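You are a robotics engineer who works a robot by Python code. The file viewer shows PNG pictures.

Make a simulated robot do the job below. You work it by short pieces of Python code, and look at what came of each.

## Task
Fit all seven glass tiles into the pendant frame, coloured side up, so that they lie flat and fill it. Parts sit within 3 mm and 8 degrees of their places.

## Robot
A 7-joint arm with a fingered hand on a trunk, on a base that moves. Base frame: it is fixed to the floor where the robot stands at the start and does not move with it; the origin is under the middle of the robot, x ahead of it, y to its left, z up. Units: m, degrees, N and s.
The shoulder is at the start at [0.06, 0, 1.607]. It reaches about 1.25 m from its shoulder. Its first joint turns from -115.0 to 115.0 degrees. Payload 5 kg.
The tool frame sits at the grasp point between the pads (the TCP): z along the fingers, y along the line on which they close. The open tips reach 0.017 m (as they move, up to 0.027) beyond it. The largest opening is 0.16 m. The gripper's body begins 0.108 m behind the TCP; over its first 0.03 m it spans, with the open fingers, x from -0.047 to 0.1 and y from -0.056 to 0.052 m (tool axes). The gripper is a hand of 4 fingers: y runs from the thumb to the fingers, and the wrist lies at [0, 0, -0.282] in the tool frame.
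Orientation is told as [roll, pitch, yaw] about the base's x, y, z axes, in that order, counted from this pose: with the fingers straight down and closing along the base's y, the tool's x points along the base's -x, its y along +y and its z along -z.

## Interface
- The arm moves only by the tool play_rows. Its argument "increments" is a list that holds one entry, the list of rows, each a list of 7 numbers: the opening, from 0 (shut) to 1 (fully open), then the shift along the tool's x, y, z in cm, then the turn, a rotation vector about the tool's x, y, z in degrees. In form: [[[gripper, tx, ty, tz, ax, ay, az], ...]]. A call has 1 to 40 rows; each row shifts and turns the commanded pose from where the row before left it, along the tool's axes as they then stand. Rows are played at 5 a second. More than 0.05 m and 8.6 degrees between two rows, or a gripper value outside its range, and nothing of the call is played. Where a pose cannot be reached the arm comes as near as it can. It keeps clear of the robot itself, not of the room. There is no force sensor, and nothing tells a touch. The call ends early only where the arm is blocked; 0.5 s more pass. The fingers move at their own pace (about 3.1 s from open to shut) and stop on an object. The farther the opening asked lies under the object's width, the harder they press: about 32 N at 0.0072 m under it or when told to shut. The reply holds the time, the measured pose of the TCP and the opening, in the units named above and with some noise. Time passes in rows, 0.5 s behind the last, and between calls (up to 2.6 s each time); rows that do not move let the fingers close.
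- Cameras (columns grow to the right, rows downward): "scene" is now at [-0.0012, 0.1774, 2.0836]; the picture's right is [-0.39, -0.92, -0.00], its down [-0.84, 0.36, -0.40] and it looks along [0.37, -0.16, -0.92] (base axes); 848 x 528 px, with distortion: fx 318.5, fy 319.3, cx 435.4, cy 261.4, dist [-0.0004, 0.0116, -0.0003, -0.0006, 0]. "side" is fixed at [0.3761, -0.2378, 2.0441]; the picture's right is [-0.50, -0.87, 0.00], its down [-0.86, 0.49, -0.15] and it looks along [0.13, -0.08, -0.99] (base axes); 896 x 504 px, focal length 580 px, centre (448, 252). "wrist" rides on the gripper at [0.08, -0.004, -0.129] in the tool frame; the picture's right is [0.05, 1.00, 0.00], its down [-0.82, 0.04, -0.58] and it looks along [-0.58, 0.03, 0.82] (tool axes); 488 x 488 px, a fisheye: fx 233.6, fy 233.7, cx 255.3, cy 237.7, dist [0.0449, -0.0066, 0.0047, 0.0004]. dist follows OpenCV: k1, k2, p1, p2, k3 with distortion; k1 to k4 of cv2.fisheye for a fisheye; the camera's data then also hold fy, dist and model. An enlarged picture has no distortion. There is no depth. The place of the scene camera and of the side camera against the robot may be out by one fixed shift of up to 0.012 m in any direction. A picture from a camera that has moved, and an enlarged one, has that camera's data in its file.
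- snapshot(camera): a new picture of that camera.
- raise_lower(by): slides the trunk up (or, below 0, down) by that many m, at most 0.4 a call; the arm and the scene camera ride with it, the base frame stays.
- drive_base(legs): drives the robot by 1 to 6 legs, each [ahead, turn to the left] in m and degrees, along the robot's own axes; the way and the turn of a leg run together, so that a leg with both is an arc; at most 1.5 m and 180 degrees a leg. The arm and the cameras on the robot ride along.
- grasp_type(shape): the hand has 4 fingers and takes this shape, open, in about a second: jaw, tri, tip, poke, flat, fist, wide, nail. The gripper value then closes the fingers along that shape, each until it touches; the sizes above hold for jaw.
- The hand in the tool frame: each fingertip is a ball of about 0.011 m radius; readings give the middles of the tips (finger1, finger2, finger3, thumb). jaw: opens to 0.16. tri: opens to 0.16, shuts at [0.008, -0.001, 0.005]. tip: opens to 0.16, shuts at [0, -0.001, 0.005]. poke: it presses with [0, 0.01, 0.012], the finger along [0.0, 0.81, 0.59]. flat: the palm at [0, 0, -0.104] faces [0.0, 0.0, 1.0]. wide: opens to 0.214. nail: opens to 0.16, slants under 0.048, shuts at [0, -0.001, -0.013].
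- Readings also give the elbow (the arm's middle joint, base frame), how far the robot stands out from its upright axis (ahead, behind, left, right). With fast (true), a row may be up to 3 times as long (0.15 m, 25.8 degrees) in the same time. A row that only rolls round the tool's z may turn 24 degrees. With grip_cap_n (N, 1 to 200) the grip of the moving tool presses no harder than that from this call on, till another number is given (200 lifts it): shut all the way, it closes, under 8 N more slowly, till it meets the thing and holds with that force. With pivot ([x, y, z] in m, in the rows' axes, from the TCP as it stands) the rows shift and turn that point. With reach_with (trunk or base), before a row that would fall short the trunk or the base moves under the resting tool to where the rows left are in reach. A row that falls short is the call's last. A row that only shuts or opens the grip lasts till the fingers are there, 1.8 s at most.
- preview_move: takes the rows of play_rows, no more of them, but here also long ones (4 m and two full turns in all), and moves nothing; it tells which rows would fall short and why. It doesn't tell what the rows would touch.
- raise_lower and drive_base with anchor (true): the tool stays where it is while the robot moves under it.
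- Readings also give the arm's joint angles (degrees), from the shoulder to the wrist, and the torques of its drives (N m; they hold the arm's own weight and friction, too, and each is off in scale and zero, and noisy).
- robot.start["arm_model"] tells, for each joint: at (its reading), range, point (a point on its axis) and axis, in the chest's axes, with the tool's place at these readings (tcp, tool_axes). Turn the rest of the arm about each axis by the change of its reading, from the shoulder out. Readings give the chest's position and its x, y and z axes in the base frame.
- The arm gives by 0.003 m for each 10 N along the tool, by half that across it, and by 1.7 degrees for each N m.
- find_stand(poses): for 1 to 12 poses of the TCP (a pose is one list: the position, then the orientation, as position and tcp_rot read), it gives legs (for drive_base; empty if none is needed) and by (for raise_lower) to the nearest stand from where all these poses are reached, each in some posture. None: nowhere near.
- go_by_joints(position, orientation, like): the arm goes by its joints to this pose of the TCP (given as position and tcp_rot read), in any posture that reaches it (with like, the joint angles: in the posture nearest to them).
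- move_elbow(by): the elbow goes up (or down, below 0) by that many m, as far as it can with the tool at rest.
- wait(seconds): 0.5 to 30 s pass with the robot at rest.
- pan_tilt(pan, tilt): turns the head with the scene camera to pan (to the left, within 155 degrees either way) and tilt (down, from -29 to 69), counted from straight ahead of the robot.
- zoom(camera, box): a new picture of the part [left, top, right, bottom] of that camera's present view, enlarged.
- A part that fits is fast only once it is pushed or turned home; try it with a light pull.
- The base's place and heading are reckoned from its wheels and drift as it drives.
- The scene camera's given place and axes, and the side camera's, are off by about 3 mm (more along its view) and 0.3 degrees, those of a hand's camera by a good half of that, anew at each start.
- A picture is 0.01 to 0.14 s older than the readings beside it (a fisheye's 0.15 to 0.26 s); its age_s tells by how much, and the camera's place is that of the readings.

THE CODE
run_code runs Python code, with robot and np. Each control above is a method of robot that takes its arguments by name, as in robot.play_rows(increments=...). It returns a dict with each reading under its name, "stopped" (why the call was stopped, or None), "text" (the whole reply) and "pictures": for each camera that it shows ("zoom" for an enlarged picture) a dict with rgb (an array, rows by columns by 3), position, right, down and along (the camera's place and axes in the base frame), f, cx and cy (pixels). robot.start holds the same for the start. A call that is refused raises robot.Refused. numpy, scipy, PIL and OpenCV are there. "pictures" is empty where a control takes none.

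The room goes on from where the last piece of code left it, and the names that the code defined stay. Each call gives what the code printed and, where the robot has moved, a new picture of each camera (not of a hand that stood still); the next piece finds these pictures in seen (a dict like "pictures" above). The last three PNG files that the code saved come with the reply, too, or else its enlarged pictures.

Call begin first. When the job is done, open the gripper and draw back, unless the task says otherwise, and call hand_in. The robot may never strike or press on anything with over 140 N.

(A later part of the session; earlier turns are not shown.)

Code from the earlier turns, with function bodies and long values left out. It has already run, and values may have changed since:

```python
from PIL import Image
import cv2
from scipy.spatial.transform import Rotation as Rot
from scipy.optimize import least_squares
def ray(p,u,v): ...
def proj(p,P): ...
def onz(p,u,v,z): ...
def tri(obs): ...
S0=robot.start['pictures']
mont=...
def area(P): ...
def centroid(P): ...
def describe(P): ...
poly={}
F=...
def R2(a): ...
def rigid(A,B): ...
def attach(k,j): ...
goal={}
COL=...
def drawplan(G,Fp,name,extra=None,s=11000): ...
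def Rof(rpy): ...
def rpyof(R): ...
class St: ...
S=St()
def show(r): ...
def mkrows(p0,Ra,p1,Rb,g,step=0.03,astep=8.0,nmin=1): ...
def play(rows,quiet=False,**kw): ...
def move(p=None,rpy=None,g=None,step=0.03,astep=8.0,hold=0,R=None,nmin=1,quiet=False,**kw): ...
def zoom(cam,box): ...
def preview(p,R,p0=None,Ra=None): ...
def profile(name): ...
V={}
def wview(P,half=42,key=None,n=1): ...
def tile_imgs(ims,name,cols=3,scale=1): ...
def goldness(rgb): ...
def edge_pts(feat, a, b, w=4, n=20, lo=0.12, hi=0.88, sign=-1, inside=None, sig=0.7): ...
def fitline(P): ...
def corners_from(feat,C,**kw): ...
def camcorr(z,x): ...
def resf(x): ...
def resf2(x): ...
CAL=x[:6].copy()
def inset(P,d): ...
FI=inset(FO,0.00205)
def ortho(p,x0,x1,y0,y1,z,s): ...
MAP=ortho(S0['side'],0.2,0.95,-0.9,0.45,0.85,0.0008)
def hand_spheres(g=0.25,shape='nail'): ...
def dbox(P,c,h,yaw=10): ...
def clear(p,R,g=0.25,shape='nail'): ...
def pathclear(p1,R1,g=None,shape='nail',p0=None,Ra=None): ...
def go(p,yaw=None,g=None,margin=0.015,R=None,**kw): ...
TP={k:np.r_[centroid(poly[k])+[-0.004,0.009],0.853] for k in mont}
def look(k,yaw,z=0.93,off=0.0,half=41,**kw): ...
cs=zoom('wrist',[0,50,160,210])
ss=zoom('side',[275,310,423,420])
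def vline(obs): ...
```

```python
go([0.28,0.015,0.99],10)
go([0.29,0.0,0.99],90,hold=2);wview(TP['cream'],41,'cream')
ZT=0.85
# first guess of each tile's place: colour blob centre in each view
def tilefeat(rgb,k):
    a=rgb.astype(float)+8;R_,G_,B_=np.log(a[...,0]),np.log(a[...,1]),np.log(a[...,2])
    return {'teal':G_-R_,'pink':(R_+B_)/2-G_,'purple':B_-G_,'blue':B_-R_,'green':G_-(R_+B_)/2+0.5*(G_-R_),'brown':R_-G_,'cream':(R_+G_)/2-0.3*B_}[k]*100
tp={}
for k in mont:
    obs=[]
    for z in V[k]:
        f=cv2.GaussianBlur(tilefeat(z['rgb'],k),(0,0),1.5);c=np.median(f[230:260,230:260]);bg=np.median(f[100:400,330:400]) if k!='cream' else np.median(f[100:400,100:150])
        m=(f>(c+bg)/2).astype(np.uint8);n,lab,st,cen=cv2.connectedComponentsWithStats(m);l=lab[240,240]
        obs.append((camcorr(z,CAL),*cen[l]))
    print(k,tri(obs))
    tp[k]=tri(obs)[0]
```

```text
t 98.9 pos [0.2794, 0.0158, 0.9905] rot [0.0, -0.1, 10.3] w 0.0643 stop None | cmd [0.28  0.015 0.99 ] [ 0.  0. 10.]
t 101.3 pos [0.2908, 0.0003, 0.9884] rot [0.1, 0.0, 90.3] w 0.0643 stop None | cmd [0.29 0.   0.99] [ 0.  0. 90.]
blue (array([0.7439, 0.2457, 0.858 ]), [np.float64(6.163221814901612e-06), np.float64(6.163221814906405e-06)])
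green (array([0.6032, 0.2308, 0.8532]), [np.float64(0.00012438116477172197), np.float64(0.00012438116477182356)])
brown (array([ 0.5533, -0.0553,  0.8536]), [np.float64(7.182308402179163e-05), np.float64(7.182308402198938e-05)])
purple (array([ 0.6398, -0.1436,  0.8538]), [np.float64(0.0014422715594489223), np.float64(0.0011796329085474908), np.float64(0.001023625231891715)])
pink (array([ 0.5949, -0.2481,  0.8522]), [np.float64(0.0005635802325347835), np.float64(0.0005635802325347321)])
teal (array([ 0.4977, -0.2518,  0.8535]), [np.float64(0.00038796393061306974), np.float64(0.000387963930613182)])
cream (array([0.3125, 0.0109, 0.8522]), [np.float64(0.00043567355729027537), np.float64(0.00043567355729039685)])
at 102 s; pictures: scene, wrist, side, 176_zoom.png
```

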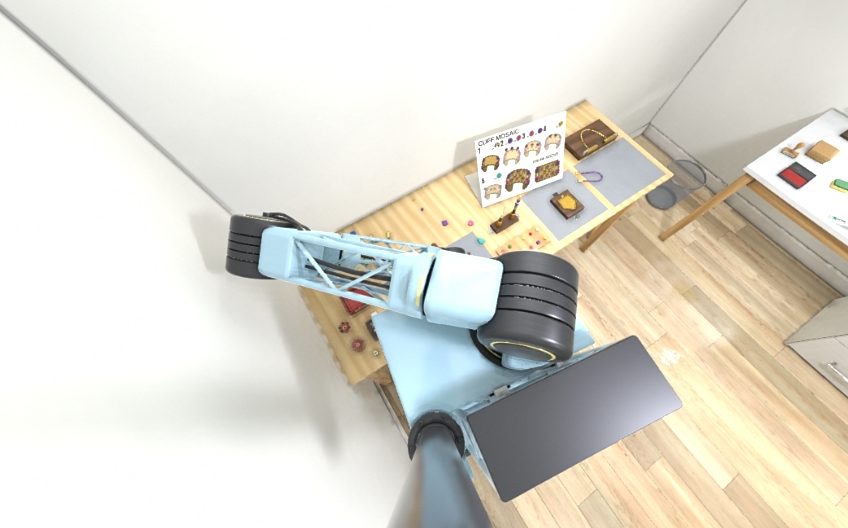

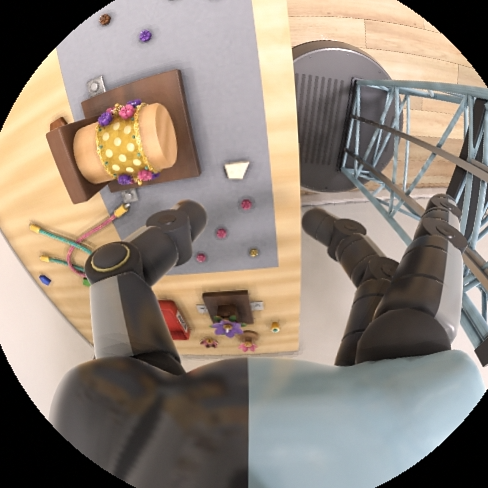

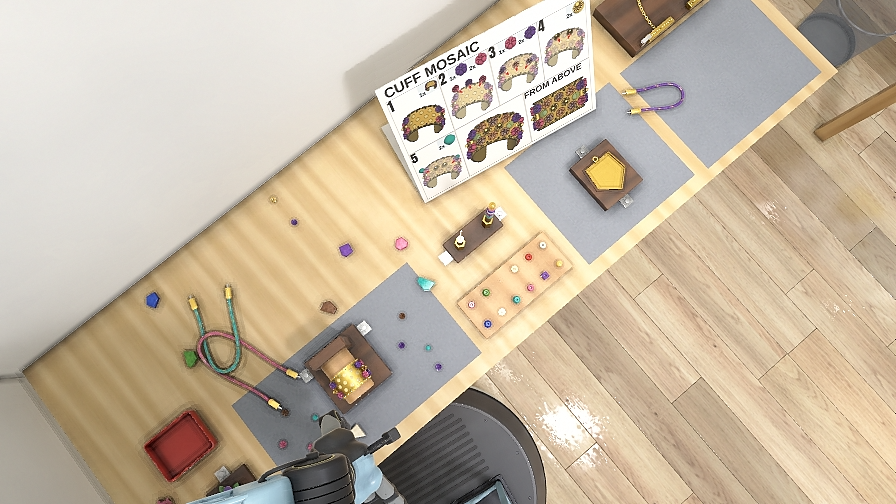

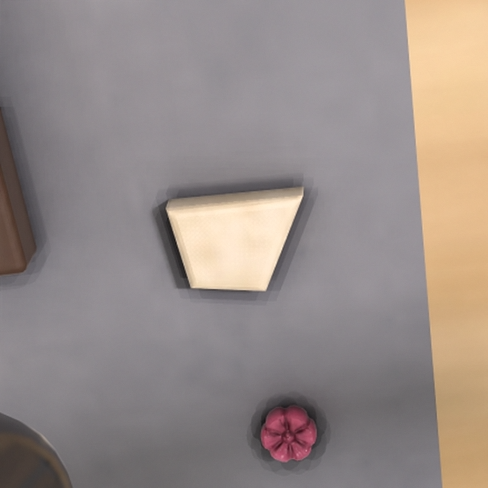

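```python
MS={'teal':[[(113,217),(223,182),(282,222),(288,344),(241,369)],[(643,263),(696,219),(822,241),(835,295),(654,366)]],
'pink':[[(1171,213),(1240,197),(1297,273),(1270,333),(1177,341),(1147,300)],[(185,684),(282,688),(314,745),(257,817),(189,809),(151,721)]],
'purple':[[(635,695),(744,683),(781,727),(759,824),(637,808)],[(1133,745),(1179,707),(1284,727),(1262,852),(1148,848)],[(164,240),(206,215),(314,231),(292,326),(179,322)]],
'brown':[[(164,281),(290,203),(330,288),(300,339),(197,343)],[(646,185),(721,153),(807,311),(717,348),(655,313)]],
'green':[[(1109,209),(1224,157),(1254,188),(1212,362),(1107,302)],[(137,729),(173,708),(347,781),(262,862),(171,841)]],
'blue':[[(620,705),(728,651),(777,730),(716,793),(620,778)]],
'cream':[[(179,180),(283,243),(265,320),(172,326)],[(168,210),(303,195),(266,291),(191,288)]]}
ZS=0.8535
shape={};ims=[]
for k in MS:
    Ps=[]
    for z,m in zip(V[k],MS[k]):
        m=np.array(m,float)%488
        C,sd=corners_from(tilefeat(z['rgb'],k),m,w=3,lo=0.15,hi=0.85)
        zc=camcorr(z,CAL);P=np.array([onz(zc,u,v,ZS)[:2] for u,v in C])
        if area(P)<0:P=P[::-1];C=C[::-1]
        s=min(range(len(P)),key=lambda s:np.linalg.norm((np.roll(P,s,0)-P.mean(0))-(poly[k]-poly[k].mean(0))))
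        P=np.roll(P,s,0);z['C']=np.roll(C,s,0);Ps.append(P);L,a=describe(P);print(k,centroid(P),(L*1000).round(2),a.round(1),sd)
        im=cv2.resize(z['rgb'][124:384,100:360],None,fx=1.5,fy=1.5,interpolation=cv2.INTER_CUBIC)
        for c in C: cv2.circle(im,tuple((((c-[100,124]+.5)*1.5-.5)*16).astype(int).tolist()),24,(255,255,0),-1,cv2.LINE_AA,4)
        ims.append(im)
    shape[k]=np.mean(Ps,0)
    if len(MS[k])>1: print('   z',[round(tri([(camcorr(z,CAL),*z['C'][i]) for z in V[k][:len(MS[k])]])[0][2],4) for i in range(len(P))])
tile_imgs(ims,'a.png',5)
```

```text
teal [ 0.499  -0.2518] [22.07 12.35 20.08 35.47 10.44] [118.3 127.6 127.3  70.8  96. ] [np.float64(0.04), np.float64(0.06), np.float64(0.09), np.float64(0.06), np.float64(0.05)]
teal [ 0.4976 -0.2529] [21.76 12.26 19.95 35.04 10.01] [117.2 130.5 124.   71.3  96.9] [np.float64(0.53), np.float64(0.09), np.float64(0.05), np.float64(0.1), np.float64(0.12)]
   z [np.float64(0.8573), np.float64(0.8571), np.float64(0.857), np.float64(0.8564), np.float64(0.8572)]
pink [ 0.5955 -0.2488] [11.79 16.11  9.47 16.69 12.71 16.2 ] [113.9 122.1 128.5 118.5 115.8 121.1] [np.float64(0.08), np.float64(0.03), np.float64(0.07), np.float64(0.05), np.float64(0.02), np.float64(0.04)]
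pink [ 0.5949 -0.2478] [11.69 16.34  9.19 17.26 12.33 16.59] [114.  121.9 129.3 117.7 116.1 121. ] [np.float64(0.07), np.float64(0.03), np.float64(0.03), np.float64(0.18), np.float64(0.03), np.float64(0.03)]
   z [np.float64(0.8544), np.float64(0.8546), np.float64(0.8542), np.float64(0.8541), np.float64(0.8553), np.float64(0.8546)]
purple [ 0.6426 -0.1439] [ 9.06 17.8  19.89 21.15 18.45] [128.1 125.2  97.8  96.9  91.9] [np.float64(0.06), np.float64(0.05), np.float64(0.04), np.float64(0.08), np.float64(0.07)]
purple [ 0.6388 -0.1448] [ 9.69 17.8  19.91 21.22 17.15] [130.4 122.1  98.3  95.   94.3] [np.float64(0.08), np.float64(0.06), np.float64(0.43), np.float64(0.09), np.float64(0.06)]
purple [ 0.6395 -0.1456] [ 8.17 18.46 19.52 20.8  18.51] [131.8 121.9  97.4  97.5  91.4] [np.float64(0.12), np.float64(0.24), np.float64(0.29), np.float64(0.08), np.float64(0.06)]
   z [np.float64(0.8573), np.float64(0.8567), np.float64(0.8572), np.float64(0.8571), np.float64(0.8576)]
brown [ 0.553  -0.0564] [13.76 21.09 12.99 17.03 30.16] [ 98.1 109.9 121.5 128.3  82.3] [np.float64(0.06), np.float64(0.05), np.float64(0.09), np.float64(0.07), np.float64(0.03)]
brown [ 0.5538 -0.055 ] [13.66 21.35 12.45 17.29 29.84] [ 98.8 108.7 122.7 127.   82.8] [np.float64(0.03), np.float64(0.05), np.float64(0.03), np.float64(0.02), np.float64(0.12)]
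   z [np.float64(0.8567), np.float64(0.8564), np.float64(0.8569), np.float64(0.8562), np.float64(0.856)]
green [0.6043 0.2306] [ 6.86 20.28 16.67 20.75 31.73] [124.1 108.8 119.3 117.   70.8] [np.float64(0.06), np.float64(0.03), np.float64(0.06), np.float64(0.01), np.float64(0.12)]
green [0.6032 0.2295] [ 6.89 20.95 16.42 20.63 31.63] [124.5 108.2 117.5 118.7  71.2] [np.float64(0.05), np.float64(0.06), np.float64(0.06), np.float64(0.76), np.float64(0.06)]
   z [np.float64(0.8563), np.float64(0.8563), np.float64(0.8568), np.float64(0.8563), np.float64(0.8565)]
blue [0.7485 0.2466] [18.12 21.28 15.5  17.52 16.87] [113.8  87.6 123.4  96.9 118.3] [np.float64(0.04), np.float64(0.03), np.float64(0.12), np.float64(0.14), np.float64(0.04)]
cream [0.3121 0.0107] [16.16 22.42 28.96 17.83] [106.  109.9  62.3  81.9] [np.float64(0.06), np.float64(0.03), np.float64(0.08), np.float64(0.07)]
cream [0.3129 0.0113] [16.26 22.21 28.93 17.72] [105.9 109.9  62.4  81.7] [np.float64(0.16), np.float64(0.01), np.float64(0.06), np.float64(0.03)]
   z [np.float64(0.8528), np.float64(0.8529), np.float64(0.8531), np.float64(0.853)]
at 102 s; pictures: a.png
```

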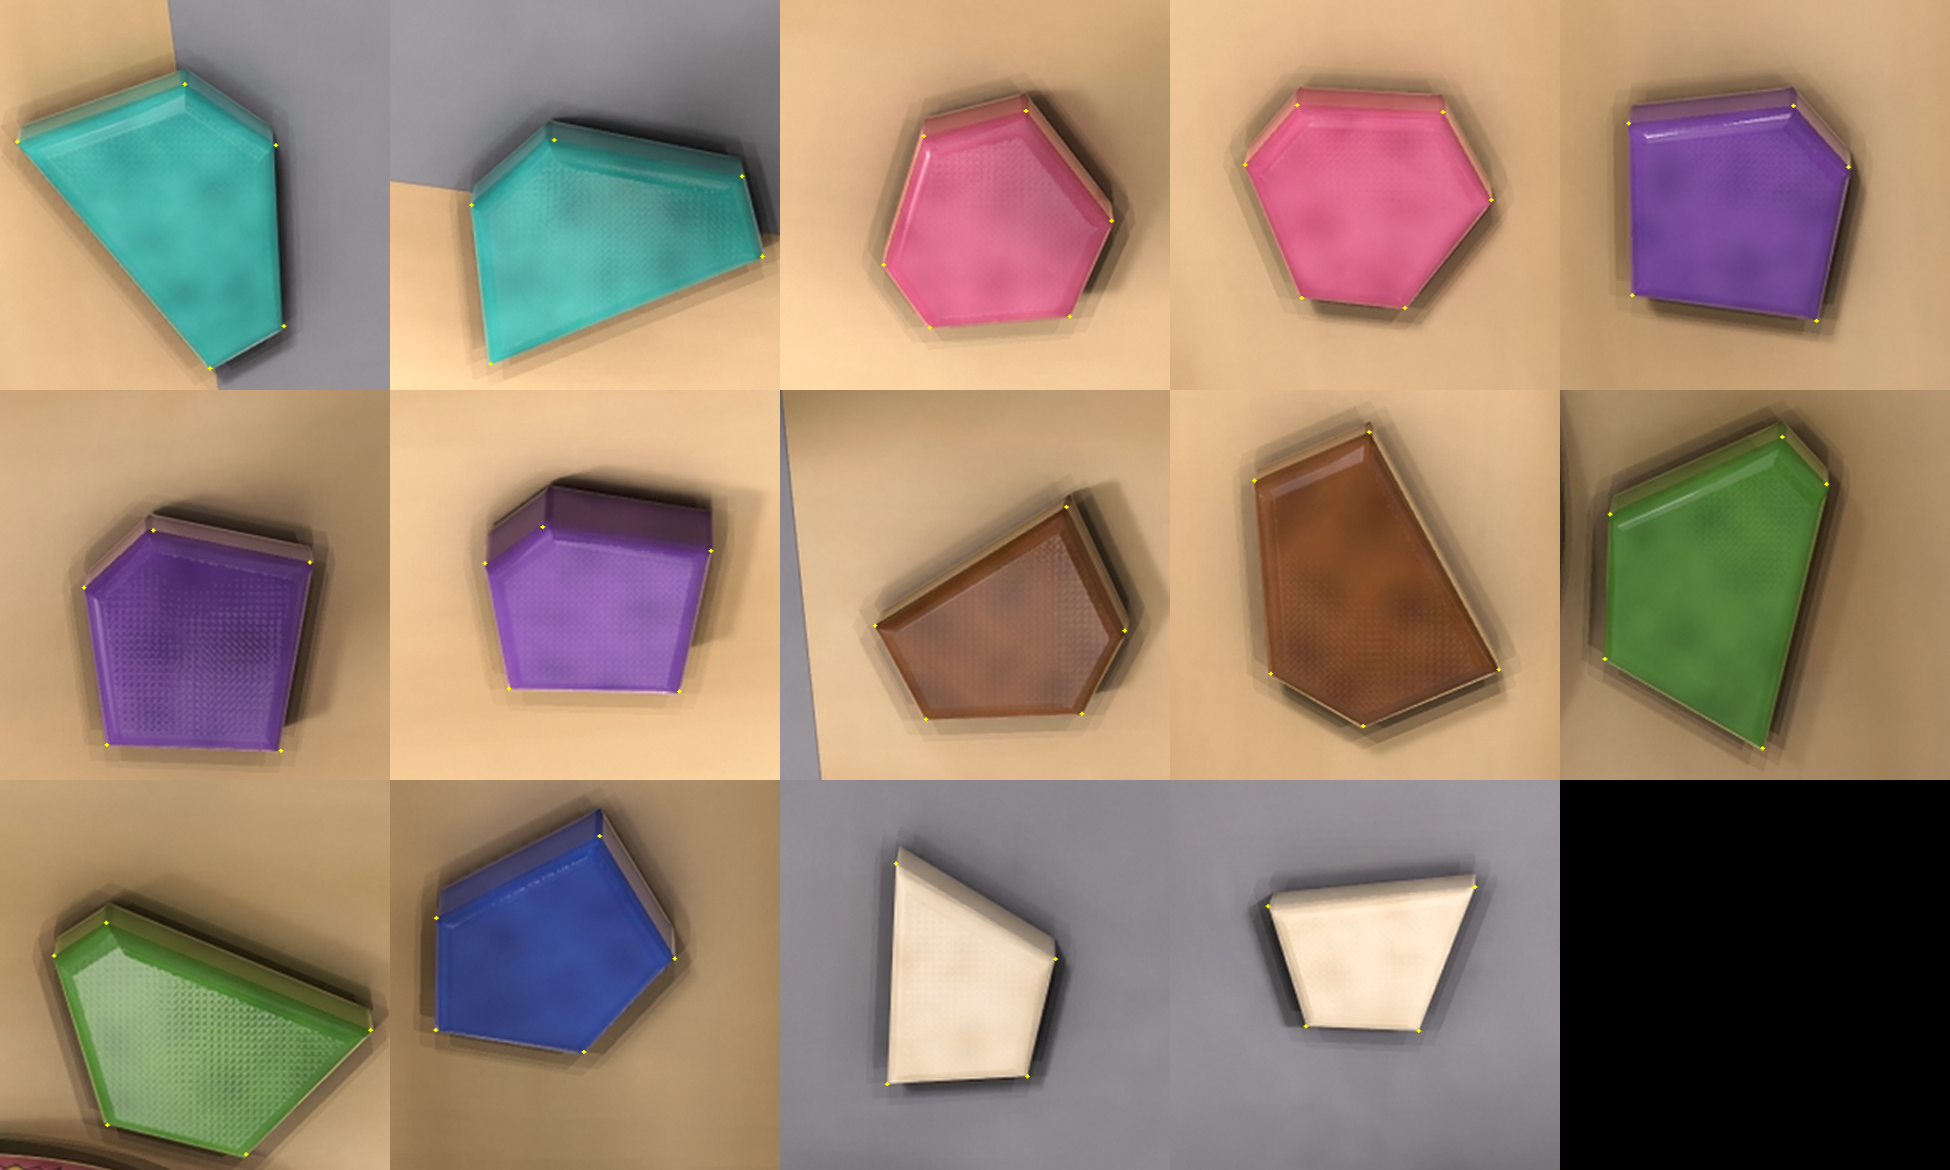

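```python
ZS=0.856
meas={}
for k in MS:
    meas[k]=[np.array([onz(camcorr(z,CAL),u,v,ZS)[:2] for u,v in z['C']]) for z in V[k][:len(MS[k])]]
# wall height
z=camcorr(V['purple'][2],CAL);P=onz(z,314,231,ZS)
for h in(.004,.0045,.005,.0055): print(h,proj(z,P-[0,0,h]))
z=camcorr(V['blue'][0],CAL);P=onz(z,240,162,ZS)
for h in(.004,.0045,.005,.0055): print(h,proj(z,P-[0,0,h]))
# mosaic topology: inner nodes I0..I5 (pink vertices), boundary nodes B0..B5, frame corners F0..F4
topo={'pink':['I0','I1','I2','I3','I4','I5'],'teal':['B1','I1','I0','B0','F3'],'cream':['I2','I1','B1','B2'],'purple':['I3','I2','B2','F4','B3'],
'blue':['I3','B3','F0','B4','I4'],'brown':['F1','B5','I5','I4','B4'],'green':['F2','B0','I0','I5','B5']}
bedge={0:(2,3),1:(3,4),2:(3,4),3:(4,0),4:(0,1),5:(1,2)}
def cells(x):
    N={'I%d'%i:x[2*i:2*i+2] for i in range(6)};g,gf=x[18],x[19]
    Fx=FI
    for i in range(5):N['F%d'%i]=Fx[i]
    for j,(a,b) in bedge.items():N['B%d'%j]=Fx[a]+(Fx[b]-Fx[a])*x[12+j]
    out={}
    for k,t in topo.items():
        P=np.array([N[n] for n in t]);d=[gf if (t[i][0]!='I' and t[(i+1)%len(t)][0]!='I') else g/2 for i in range(len(t))]
        out[k]=inset(P,np.array(d))
    return out
def edge_res(M,G):
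    # distances of measured edge points (25%,75%) from model edges after the best rigid fit
    th,t,_=rigid(M,G);M=M@R2(th).T+t;n=len(M)
    E=np.roll(G,-1,0)-G;E/=np.linalg.norm(E,axis=1)[:,None];Nn=np.c_[E[:,1],-E[:,0]]
    pts=np.vstack([M*.8+np.roll(M,-1,0)*.2,M*.2+np.roll(M,-1,0)*.8]);NN=np.vstack([Nn,Nn]);GG=np.vstack([G,G])
    r=((pts-GG)*NN).sum(1);c=pts-pts.mean(0);J=np.c_[NN,NN[:,1]*c[:,0]-NN[:,0]*c[:,1]]
    return r-J@np.linalg.lstsq(J,r,rcond=None)[0]
def rm(x):
    C=cells(x);return np.r_[np.concatenate([edge_res(M*x[20],C[k]) for k in meas for M in meas[k]])*1e4,(x[20]-1)/0.008]
x0=np.r_[(goal['pink']-centroid(F)+centroid(FI)).ravel(),0.15,0.17,0.68,0.5,0.35,0.7,0.0008,0.0005,1]
sm=least_squares(rm,x0,x_scale=np.r_[[1e-3]*12,[.02]*6,1e-4,1e-4,.01],loss='soft_l1')
print(sm.x[12:],np.std(sm.fun)*0.1,np.abs(sm.fun).max()*0.1)
GOAL=cells(sm.x);drawplan(GOAL,FI,'plan.png')
for k in GOAL: print(k,centroid(GOAL[k]),(describe(GOAL[k])[0]*1000).round(2),describe(GOAL[k])[1].round(1))
```

```text
0.004 [[313.2471 215.7562]]
0.0045 [[313.1545 213.8823]]
0.005 [[313.0623 212.0152]]
0.0055 [[312.9704 210.1551]]
0.004 [[240.3639 149.7118]]
0.0045 [[240.4087 148.201 ]]
0.005 [[240.4533 146.6957]]
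0.0055 [[240.4977 145.1958]]
[0.1631 0.1741 0.6623 0.5009 0.3357 0.303  0.0001 0.0011 0.9914] 0.09579605726419946 0.33034849835359925
pink [ 0.5064 -0.6888] [11.63 15.94  8.9  16.66 12.38 16.16] [113.8 121.5 129.9 118.3 116.  120.5]
teal [ 0.5215 -0.7091] [21.87 11.65 19.82 34.61  9.92] [117.3 128.7 126.5  70.6  96.9]
cream [ 0.5275 -0.6891] [15.92 21.78 28.27 17.45] [105.8 109.7  62.7  81.7]
purple [ 0.5209 -0.6675] [ 8.9  17.48 19.27 20.61 17.83] [128.3 124.3  98.3  96.6  92.6]
blue [ 0.4972 -0.6683] [17.81 20.83 14.9  17.1  16.66] [113.4  87.4 124.   97.6 117.5]
brown [ 0.4815 -0.6891] [13.32 20.69 12.39 17.09 29.33] [ 98.8 109.3 123.  126.5  82.4]
green [ 0.4954 -0.7088] [ 6.75 19.87 16.16 20.64 31.04] [123.7 109.4 119.8 116.4  70.7]
at 102 s; pictures: plan.png
```

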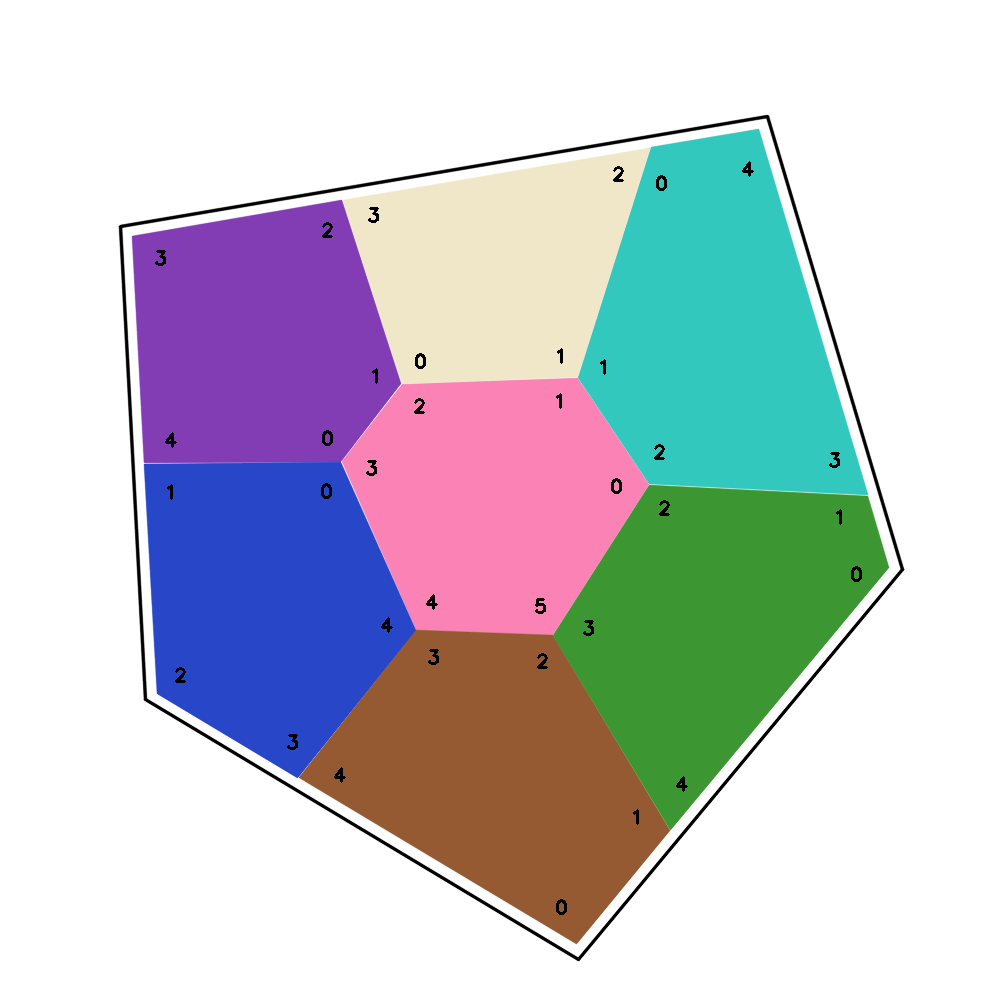

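```python
go([0.30,0.0,1.03],10)
robot.grasp_type(shape='nail');S.g=1;SHAPE='nail'
def grip(g,n=1,**kw):
    r=play([[float(g),0,0,0,0,0,0]]*n,quiet=True,**kw);print('g',g,'w',r['width'],r['fingertips'],'t',r['time_s']);return r
grip(0.2,8)
grip(0.15,2,grip_cap_n=5);grip(0.1,2);grip(0.06,2);grip(0.03,2);grip(0.0,1);grip(0.0,10);grip(0.0,10);r=grip(0.2,4);print(r['text'])
```

```text
t 104.3 pos [0.3002, 0.0002, 1.0288] rot [-0.1, 0.1, 9.9] w 0.0643 stop None | cmd [ 0.3  -0.    1.03] [ 0. -0. 10.]
g 0.2 w 0.0328 [[0.0295, 0.1251, -0.0148], [0.0001, 0.0259, -0.0119], [-0.0297, 0.126, -0.0151], [0.0002, -0.0291, -0.0136]] t 109.5
g 0.15 w 0.0242 [[0.0308, 0.1235, -0.0128], [0.0003, 0.0219, -0.0122], [-0.0301, 0.1252, -0.0158], [-0.0004, -0.0246, -0.0141]] t 111.0
g 0.1 w 0.0163 [[0.0306, 0.1238, -0.0136], [0.0002, 0.018, -0.0125], [-0.0302, 0.1198, -0.0112], [0.0, -0.0217, -0.0134]] t 112.5
g 0.06 w 0.0102 [[0.0304, 0.1251, -0.0151], [0.0001, 0.0156, -0.0118], [-0.0302, 0.1227, -0.0132], [0.0004, -0.0178, -0.0139]] t 114.0
g 0.03 w 0.0059 [[0.0296, 0.1214, -0.0126], [0.0002, 0.0126, -0.0119], [-0.0305, 0.1207, -0.0112], [-0.0001, -0.0156, -0.0137]] t 115.3
g 0.0 w 0.0004 [[0.0302, 0.121, -0.0125], [-0.0005, 0.0085, -0.0118], [-0.0301, 0.1211, -0.012], [-0.0007, -0.013, -0.0136]] t 116.2
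g 0.0 w 0.0004 [[0.0307, 0.1003, 0.0019], [-0.0005, 0.0085, -0.0118], [-0.0296, 0.1003, 0.0021], [-0.0004, -0.0111, -0.0137]] t 118.4
g 0.0 w 0.0004 [[0.0307, 0.1003, 0.0019], [-0.0005, 0.0085, -0.0118], [-0.0296, 0.1003, 0.0021], [-0.0004, -0.0111, -0.0137]] t 120.5
g 0.2 w 0.0316 [[0.0296, 0.1219, -0.0134], [-0.0001, 0.0257, -0.0108], [-0.0298, 0.124, -0.0138], [0.0001, -0.0291, -0.0149]] t 122.3
time_s: 122.3
position: [0.3002, -0.0002, 1.0287]
tcp_rot: [0.0, 0.1, 10.1]
width: 0.0316
shape: nail
fingertips: [[0.0296, 0.1219, -0.0134], [-0.0001, 0.0257, -0.0108], [-0.0298, 0.124, -0.0138], [0.0001, -0.0291, -0.0149]]
joint angles: [-24.6, 78.2, -16.5, 143.6, -23.5, -43.6, -61.4]
joint torques: [1.75, -31.63, 2.57, 7.47, -0.78, -0.14, -0.18]
elbow: [0.5161, 0.1954, 1.6723]
joints allow a turn about the tool's z of: [310.0, -110.0]
trunk travel left (down, up): [-0.962, 0.028]
robot x, y, heading: [-0.001, 0.0003, -0.2]
stands out: [0.611, 0.31, 0.35, 0.35]
chest position: [0.0006, 0.0001, 1.6087]
chest axes: [[1.0, 0.0, -0.0001], [0.0, 1.0, -0.0001], [0.0001, 0.0001, 1.0]]
head pan, tilt: [-23.2, 66.2]
at 122 s; pictures: scene, wrist, side
```

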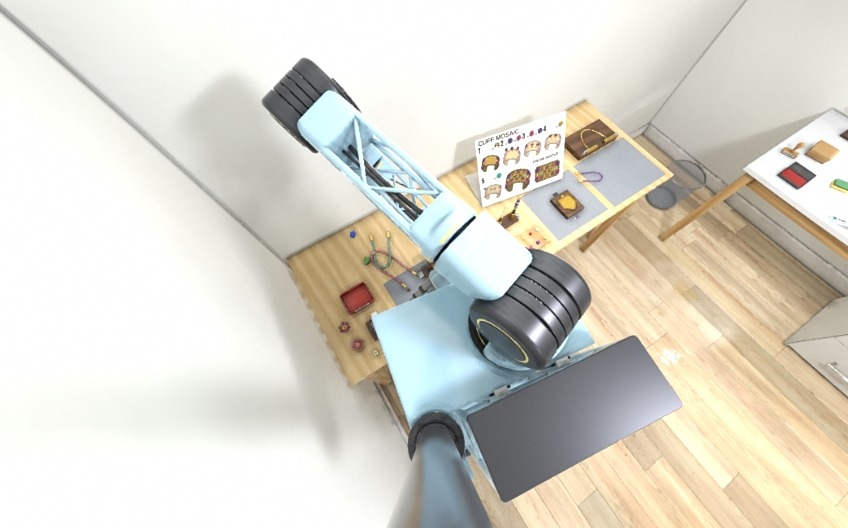

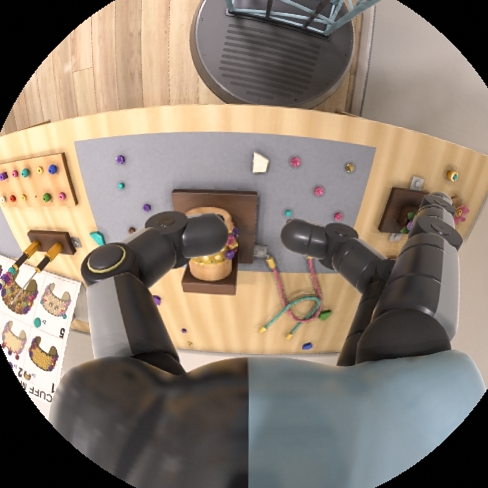

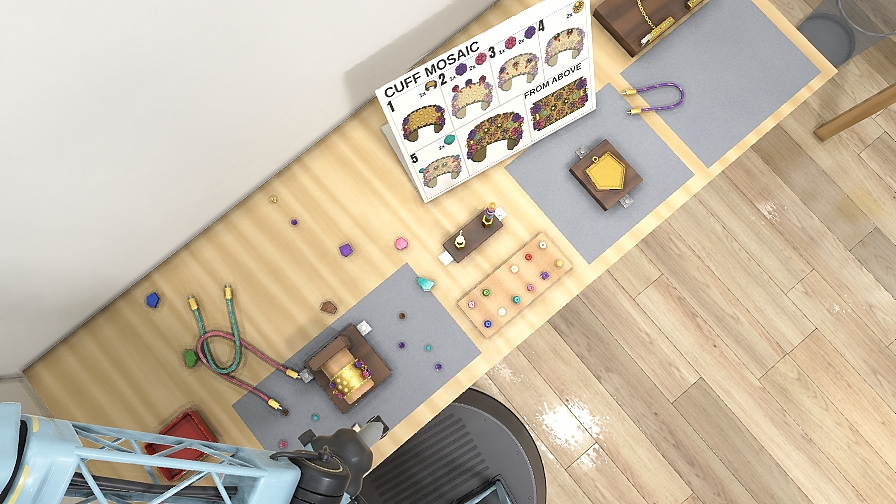

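```python
SRC={}
for k in GOAL:
    M=np.mean(meas[k],0);th,t,e=rigid(GOAL[k],M);SRC[k]=GOAL[k]@R2(th).T+t
def normals(P):
    E=np.roll(P,-1,0)-P;E/=np.linalg.norm(E,axis=1)[:,None];return np.c_[E[:,1],-E[:,0]]
def gaxis(P,i,j):
    # thumb on edge i, finger on edge j ; returns unit y axis
    N=normals(P);y=N[j]-N[i];return y/np.linalg.norm(y)
def yawof(y): return np.degrees(np.arctan2(-y[0],y[1]))
opts={'pink':[(1,4),(2,5),(0,3)],'teal':[(1,3),(2,4)],'cream':[(0,2)],'purple':[(2,4),(1,3)],'blue':[(1,4),(0,2),(2,4)],'brown':[(0,3),(1,4),(2,4)],'green':[(2,4),(0,3)]}
im=MAP.copy();mp=lambda P:(int((0.45-(P[1]-0.004))/0.0008),int((0.95-(P[0]+0.003))/0.0008))
for k,L in opts.items():
    for n,(a,b) in enumerate(L):
        for i,j in((a,b),(b,a)):
            ys=gaxis(SRC[k],i,j);yg=gaxis(GOAL[k],i,j)
            cs_=clear(np.r_[centroid(SRC[k]),0.853],Rof([0,0,yawof(ys)]),0.2);cg=clear(np.r_[centroid(GOAL[k]),0.877],Rof([0,0,yawof(yg)]),0.2)
            ks=min(cs_,key=cs_.get);kg=min(cg,key=cg.get)
            print(k,(i,j),'pick yaw %.0f %s %.3f | place yaw %.0f %s %.3f'%(yawof(ys),ks,cs_[ks],yawof(yg),kg,cg[kg]))
            if n==0 or k in('purple',):
                c=centroid(SRC[k]);xs=np.array([ys[1],-ys[0]])
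                for s in(-.03,.03): cv2.circle(im,mp(c+ys*.125+xs*s),14,COL[k],2)
                cv2.line(im,mp(c),mp(c+ys*.125),COL[k],1)
Image.fromarray(im[:,:1100]).save('map.png')
```

```text
pink (1, 4) pick yaw -91 card 0.035 | place yaw 90 card 0.084
pink (4, 1) pick yaw 89 beads 0.022 | place yaw -90 card 0.020
pink (2, 5) pick yaw -37 post 0.012 | place yaw 145 card 0.104
pink (5, 2) pick yaw 143 post -0.024 | place yaw -35 card 0.045
pink (0, 3) pick yaw -153 card -0.015 | place yaw 29 beads 0.036
pink (3, 0) pick yaw 27 post 0.031 | place yaw -151 card 0.058
teal (1, 3) pick yaw -131 post -0.006 | place yaw -155 card 0.064
teal (3, 1) pick yaw 49 post 0.015 | place yaw 25 beads 0.058
teal (2, 4) pick yaw -62 beads -0.000 | place yaw -87 card 0.005
teal (4, 2) pick yaw 118 beads -0.029 | place yaw 93 card 0.071
cream (0, 2) pick yaw -176 cuff 0.004 | place yaw -84 card -0.001
cream (2, 0) pick yaw 4 cuff 0.008 | place yaw 96 card 0.066
purple (2, 4) pick yaw -3 cuff 0.083 | place yaw 95 card 0.071
purple (4, 2) pick yaw 177 card 0.048 | place yaw -85 card 0.005
purple (1, 3) pick yaw -88 cuff 0.084 | place yaw 11 beads 0.021
purple (3, 1) pick yaw 92 cuff 0.025 | place yaw -169 card 0.075
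blue (1, 4) pick yaw -36 wall -0.066 | place yaw -166 beads 0.083
blue (4, 1) pick yaw 144 wall -0.027 | place yaw 14 beads 0.019
blue (0, 2) pick yaw -155 wall -0.049 | place yaw 75 beads 0.061
blue (2, 0) pick yaw 25 wall -0.004 | place yaw -105 card 0.025
blue (2, 4) pick yaw -8 wall -0.023 | place yaw -138 card 0.045
blue (4, 2) pick yaw 172 wall -0.048 | place yaw 42 beads 0.020
brown (0, 3) pick yaw -55 cuff -0.007 | place yaw -39 card 0.062
brown (3, 0) pick yaw 125 cuff -0.005 | place yaw 141 beads 0.121
brown (1, 4) pick yaw 29 cuff -0.023 | place yaw 45 beads 0.040
brown (4, 1) pick yaw -151 cuff 0.010 | place yaw -135 card 0.055
brown (2, 4) pick yaw 58 cuff -0.053 | place yaw 74 beads 0.079
brown (4, 2) pick yaw -122 cuff -0.010 | place yaw -106 card 0.039
green (2, 4) pick yaw -6 wall 0.126 | place yaw 144 card 0.113
green (4, 2) pick yaw 174 cuff 0.089 | place yaw -36 card 0.053
green (0, 3) pick yaw -126 wall 0.080 | place yaw 24 beads 0.053
green (3, 0) pick yaw 54 cuff 0.126 | place yaw -156 card 0.086
at 122 s; pictures: map.png
```

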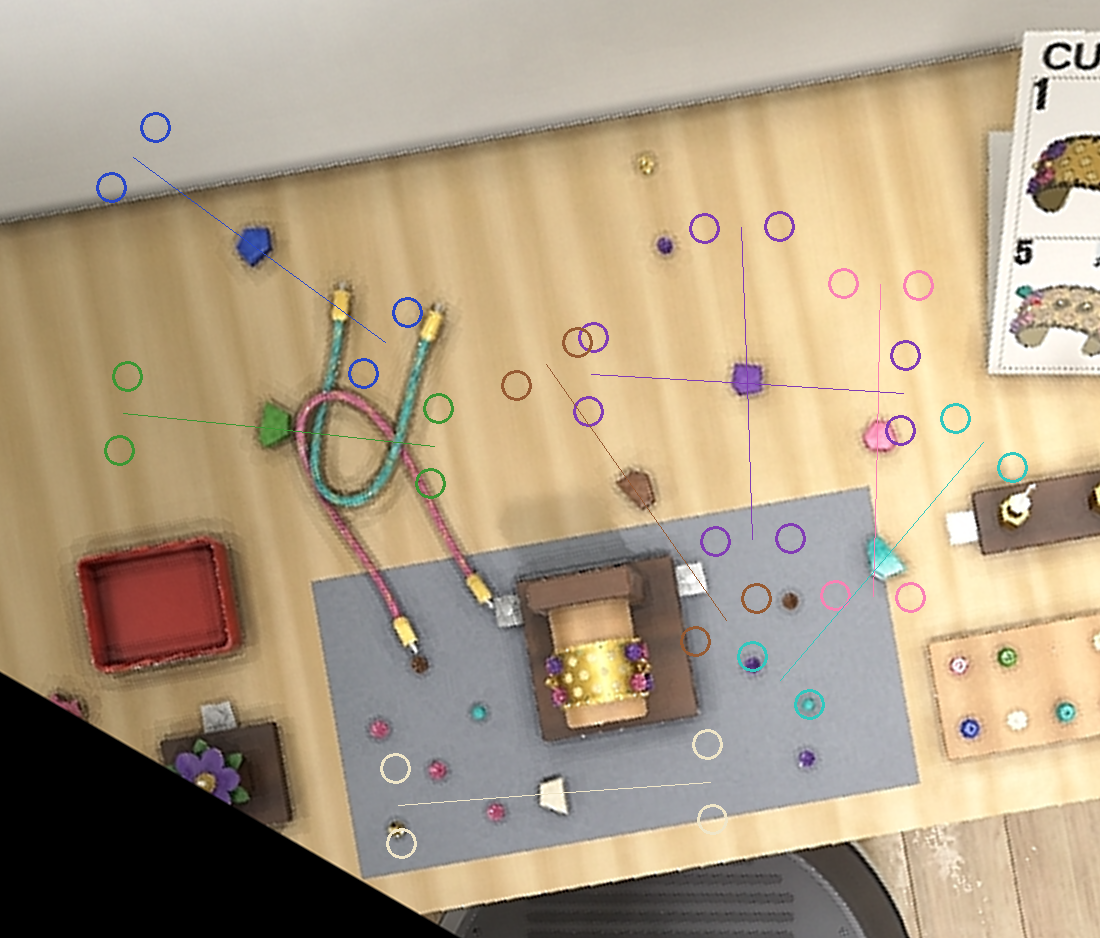

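```python
def meas_pose(r=None):
    r=r or S.last; return np.array(r['position']),Rof(r['tcp_rot'])
def servo(p,R,tol=0.00025,atol=0.25,n=5,axes=(1,1,1),quiet=False):
    p=np.array(p,float);ax=np.array(axes,float)
    for i in range(n):
        pm_,Rm_=meas_pose();e=(p-pm_)*ax;rv=Rot.from_matrix(R@Rm_.T).as_rotvec()
        if np.abs(e).max()<tol and np.degrees(np.abs(rv).max())<atol: break
        if np.degrees(np.abs(rv).max())<atol*0.6: rv=rv*0
        move(S.p+e*0.9,R=Rot.from_rotvec(rv*0.8).as_matrix()@S.R,hold=1,quiet=True)
    pm_,Rm_=meas_pose()
    if not quiet: print('servo',i,'err mm',((pm_-p)*1000).round(2),'deg',np.degrees(Rot.from_matrix(Rm_@R.T).as_rotvec()).round(2))
go([0.50,0.0,1.04],0)
go([0.66,-0.06,0.98],0)
go([0.66,-0.06,0.865],0,hold=2)
servo([0.66,-0.06,0.865],Rof([0,0,0]))
move(S.p-[0,0,0.009],hold=1)
for i in range(14):
    r=move(S.p-[0,0,0.0007],hold=1,quiet=True)
    print(round(S.p[2],4),r['position'],r['tcp_rot'],r['fingertips'][1],r['fingertips'][3],r['joint torques'][1],r['joint torques'][3])
    if i==0: d0=r['position'][2]-S.p[2];t0=np.array(r['fingertips'])
    if r['position'][2]-S.p[2]-d0>0.001 or (t0-np.array(r['fingertips']))[[1,3],2].max()>0.0015: break
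```

```text
t 124.3 pos [0.4976, 0.0013, 1.041] rot [-0.2, 0.1, 0.0] w 0.0316 stop None | cmd [0.5  0.   1.04] [ 0.  0. -0.]
t 126.2 pos [0.6594, -0.0593, 0.9778] rot [-0.1, 0.2, 0.0] w 0.0317 stop None | cmd [ 0.66 -0.06  0.98] [-0.  0.  0.]
t 127.6 pos [0.6594, -0.0585, 0.865] rot [-0.1, 0.1, 0.0] w 0.0317 stop None | cmd [ 0.66  -0.06   0.865] [-0.  0.  0.]
servo 4 err mm [-0.5 -0.5 -0.2] deg [-0.1  0.   0. ]
t 130.8 pos [0.659, -0.0624, 0.8553] rot [-0.1, 0.1, 0.0] w 0.0317 stop None | cmd [ 0.6595 -0.061   0.8557] [-0.  0.  0.]
0.855 [0.6593, -0.0621, 0.855] [-0.1, 0.0, 0.0] [-0.0001, 0.0257, -0.0108] [0.0001, -0.0291, -0.0149] -42.83 -3.75
0.8543 [0.6597, -0.0605, 0.8522] [-0.1, 0.1, 0.0] [-0.0001, 0.0257, -0.0108] [0.0001, -0.0291, -0.0149] -43.81 -4.19
0.8536 [0.6598, -0.0604, 0.8521] [-0.1, 0.0, 0.0] [-0.0001, 0.0257, -0.0108] [0.0001, -0.0291, -0.0149] -42.57 -3.72
0.8529 [0.6611, -0.0606, 0.8525] [-0.1, 0.1, 0.0] [-0.0001, 0.0257, -0.0108] [0.0001, -0.0291, -0.0149] -44.05 -4.09
0.8522 [0.6607, -0.0612, 0.8514] [-0.1, 0.1, 0.0] [-0.0001, 0.0257, -0.0108] [0.0001, -0.0291, -0.0149] -44.05 -4.06
0.8515 [0.6586, -0.0612, 0.8505] [-0.1, 0.0, 0.0] [-0.0001, 0.0257, -0.0108] [0.0001, -0.0291, -0.0149] -42.63 -4.01
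0.8508 [0.6595, -0.0607, 0.8491] [-0.1, 0.0, 0.0] [0.0007, 0.0256, -0.0126] [0.0001, -0.0291, -0.0149] -43.59 -3.66
at 135 s; pictures: scene, wrist, side
```

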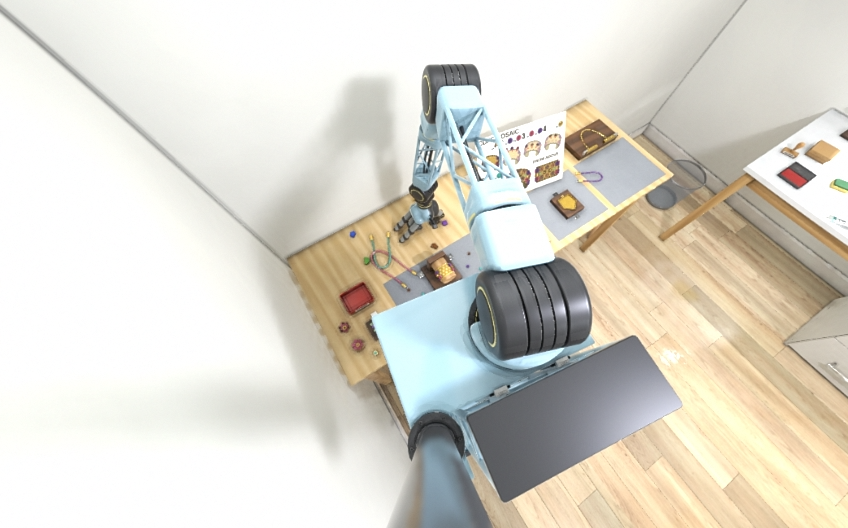

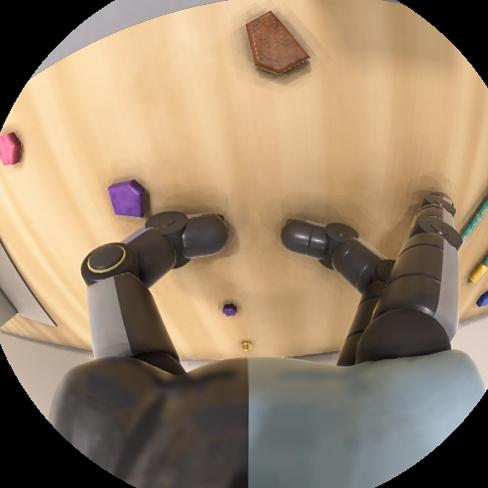

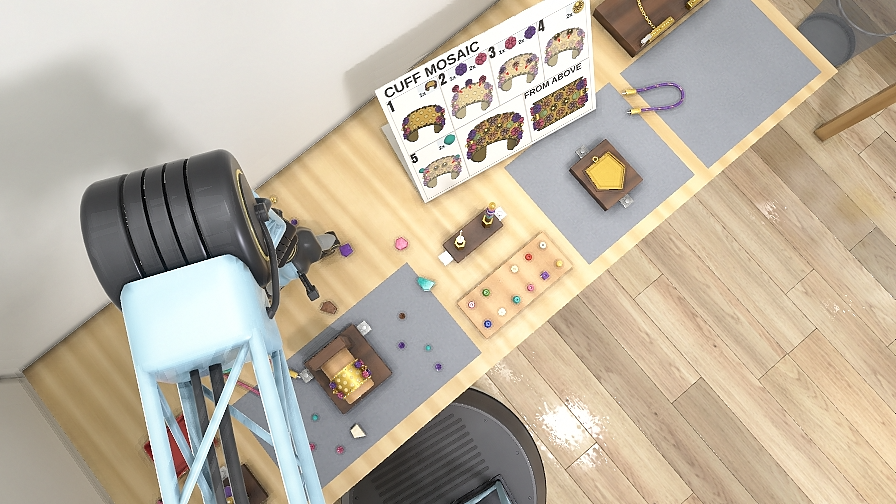

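```python
move(S.p+[0,0,0.04],hold=2)
def pr(tag,r): print(tag,((np.array(r['position'])-S.p)*1000).round(1),r['tcp_rot'],r['chest position'][2],r['joint angles'],r['time_s'])
for i in range(3): pr('zero',play([[S.g,0,0,0,0,0,0]]*2,quiet=True))
for d in (0.00005,0.0001,0.0002,0.0004):
    for i in range(5): pr('x+%.2f'%(d*1e3),move(S.p+[d,0,0],hold=2,quiet=True))
for i in range(3): pr('wait',robot.wait(seconds=1))
for by in(-0.003,-0.003,-0.005,0.005,0.001,0.005):
    r=robot.raise_lower(by=by);S.p=S.p+[0,0,by];S.last=r;pr('trunk %.3f'%by,r)
for i in range(2): pr('zero',play([[S.g,0,0,0,0,0,0]]*2,quiet=True))
```

```text
t 135.8 pos [0.661, -0.061, 0.8896] rot [-0.1, 0.0, 0.0] w 0.0317 stop None | cmd [ 0.6595 -0.061   0.8908] [-0.  0.  0.]
zero [ 1.5 -0.  -1.3] [-0.1, 0.0, 0.0] 1.6092 [11.6, 83.7, 7.1, 89.2, -45.6, 10.1, -55.6] 136.3
zero [ 1.5 -0.  -1.3] [-0.1, 0.0, 0.0] 1.6092 [11.6, 83.7, 7.1, 89.2, -45.6, 10.1, -55.6] 136.8
zero [ 1.5 -0.  -1.3] [-0.1, 0.0, 0.0] 1.6092 [11.6, 83.7, 7.1, 89.2, -45.6, 10.1, -55.6] 137.3
x+0.05 [ 1.5 -0.  -1.3] [-0.1, 0.0, 0.0] 1.6092 [11.6, 83.7, 7.1, 89.2, -45.6, 10.1, -55.6] 138.0
x+0.05 [ 1.4 -0.  -1.3] [-0.1, 0.0, 0.0] 1.6092 [11.6, 83.7, 7.1, 89.2, -45.6, 10.1, -55.6] 138.7
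x+0.05 [ 1.4 -0.  -1.3] [-0.1, 0.0, 0.0] 1.6092 [11.6, 83.7, 7.1, 89.2, -45.6, 10.1, -55.6] 139.4
x+0.05 [ 1.3 -0.  -1.3] [-0.1, 0.0, 0.0] 1.6092 [11.6, 83.7, 7.1, 89.2, -45.6, 10.1, -55.6] 140.1
x+0.05 [ 1.3 -0.  -1.3] [-0.1, 0.0, 0.0] 1.6092 [11.6, 83.7, 7.1, 89.2, -45.6, 10.1, -55.6] 140.8
x+0.10 [ 1.2 -0.  -1.3] [-0.1, 0.0, 0.0] 1.6092 [11.6, 83.7, 7.1, 89.2, -45.6, 10.1, -55.6] 141.5
x+0.10 [ 1.1 -0.  -1.3] [-0.1, 0.0, 0.0] 1.6092 [11.6, 83.7, 7.1, 89.2, -45.6, 10.1, -55.6] 142.2
x+0.10 [ 0.4  1.3 -0.5] [-0.1, 0.0, 0.0] 1.6092 [11.5, 83.8, 7.1, 89.1, -45.6, 10.2, -55.6] 142.9
x+0.10 [-0.4  1.3 -0.3] [-0.1, 0.0, 0.0] 1.6092 [11.4, 83.8, 7.0, 89.3, -45.6, 10.0, -55.5] 143.6
x+0.10 [-0.1  1.8 -1.2] [-0.1, 0.0, 0.0] 1.6092 [11.6, 83.8, 7.1, 89.1, -45.6, 10.1, -55.6] 144.7
x+0.20 [-0.4  1.9 -1.1] [-0.1, 0.0, 0.0] 1.6092 [11.5, 83.8, 7.1, 89.1, -45.6, 10.1, -55.6] 145.3
x+0.20 [-0.5  1.9 -1.1] [-0.1, 0.0, 0.0] 1.6092 [11.5, 83.8, 7.1, 89.1, -45.6, 10.1, -55.6] 146.0
x+0.20 [-0.8  1.8 -1.1] [-0.1, 0.0, 0.0] 1.6092 [11.5, 83.8, 7.1, 89.1, -45.6, 10.1, -55.6] 146.7
x+0.20 [-1.   1.9 -1.1] [-0.1, 0.0, 0.0] 1.6092 [11.5, 83.8, 7.1, 89.1, -45.6, 10.1, -55.6] 147.4
x+0.20 [-0.   0.1 -1.3] [-0.1, 0.0, 0.0] 1.6092 [11.7, 83.9, 7.2, 88.9, -45.6, 10.3, -55.7] 148.1
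x+0.40 [-0.4  0.1 -1.3] [-0.1, 0.0, 0.0] 1.6092 [11.7, 83.9, 7.2, 88.9, -45.6, 10.3, -55.7] 148.8
x+0.40 [-0.8  0.1 -1.3] [-0.1, 0.0, 0.0] 1.6092 [11.7, 83.9, 7.2, 88.9, -45.6, 10.3, -55.7] 149.5
x+0.40 [-0.3 -0.9 -0.3] [-0.1, 0.0, 0.0] 1.6092 [11.8, 83.8, 7.3, 88.9, -45.7, 10.5, -55.8] 150.2
x+0.40 [-0.4  1.   0.3] [-0.1, 0.0, 0.0] 1.6092 [11.7, 83.9, 7.4, 88.8, -45.6, 10.6, -55.8] 150.9
x+0.40 [-0.9  1.   0.3] [-0.1, 0.0, 0.0] 1.6092 [11.7, 83.8, 7.4, 88.8, -45.6, 10.5, -55.8] 151.6
wait [-0.8  1.   0.4] [-0.1, 0.0, 0.0] 1.6092 [11.7, 83.8, 7.4, 88.8, -45.6, 10.5, -55.8] 152.6
wait [-0.8  1.1  0.4] [-0.1, 0.0, 0.0] 1.6092 [11.7, 83.8, 7.4, 88.8, -45.6, 10.5, -55.8] 153.6
wait [-0.8  1.   0.4] [-0.1, 0.0, 0.0] 1.6092 [11.7, 83.8, 7.4, 88.8, -45.6, 10.5, -55.8] 154.6
trunk -0.003 [-0.1  0.2 -0.9] [-0.1, 0.1, 0.0] 1.6092 [11.7, 84.2, 7.4, 88.4, -45.6, 10.6, -55.8] 155.2
trunk -0.003 [ 0.2  1.8 -1.3] [-0.1, 0.1, 0.0] 1.6092 [11.7, 84.6, 7.4, 88.0, -45.6, 10.6, -55.9] 155.7
trunk -0.005 [0.6 0.9 1. ] [-0.1, 0.0, 0.0] 1.5981 [12.0, 84.0, 7.7, 88.6, -46.9, 10.8, -54.8] 156.5
trunk 0.005 [ 0.5  0.5 -0.2] [-0.1, 0.0, 0.0] 1.6029 [12.0, 84.0, 7.6, 88.6, -46.4, 10.8, -55.2] 157.2
trunk 0.001 [ 0.7  0.9 -0.2] [-0.1, 0.1, 0.0] 1.6062 [12.0, 84.2, 7.7, 88.4, -46.4, 10.8, -55.3] 157.9
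trunk 0.005 [ 0.5  0.8 -1.3] [-0.1, 0.0, 0.0] 1.6123 [12.0, 84.2, 7.6, 88.3, -46.4, 10.8, -55.2] 158.7
zero [ 0.4  0.8 -1.2] [-0.1, 0.0, 0.0] 1.6122 [12.0, 84.2, 7.7, 88.3, -46.4, 10.8, -55.3] 159.1
zero [ 0.3  0.8 -1.2] [-0.1, 0.0, 0.0] 1.6122 [12.0, 84.2, 7.7, 88.3, -46.4, 10.8, -55.3] 159.6
at 160 s; pictures: scene, wrist, side
```

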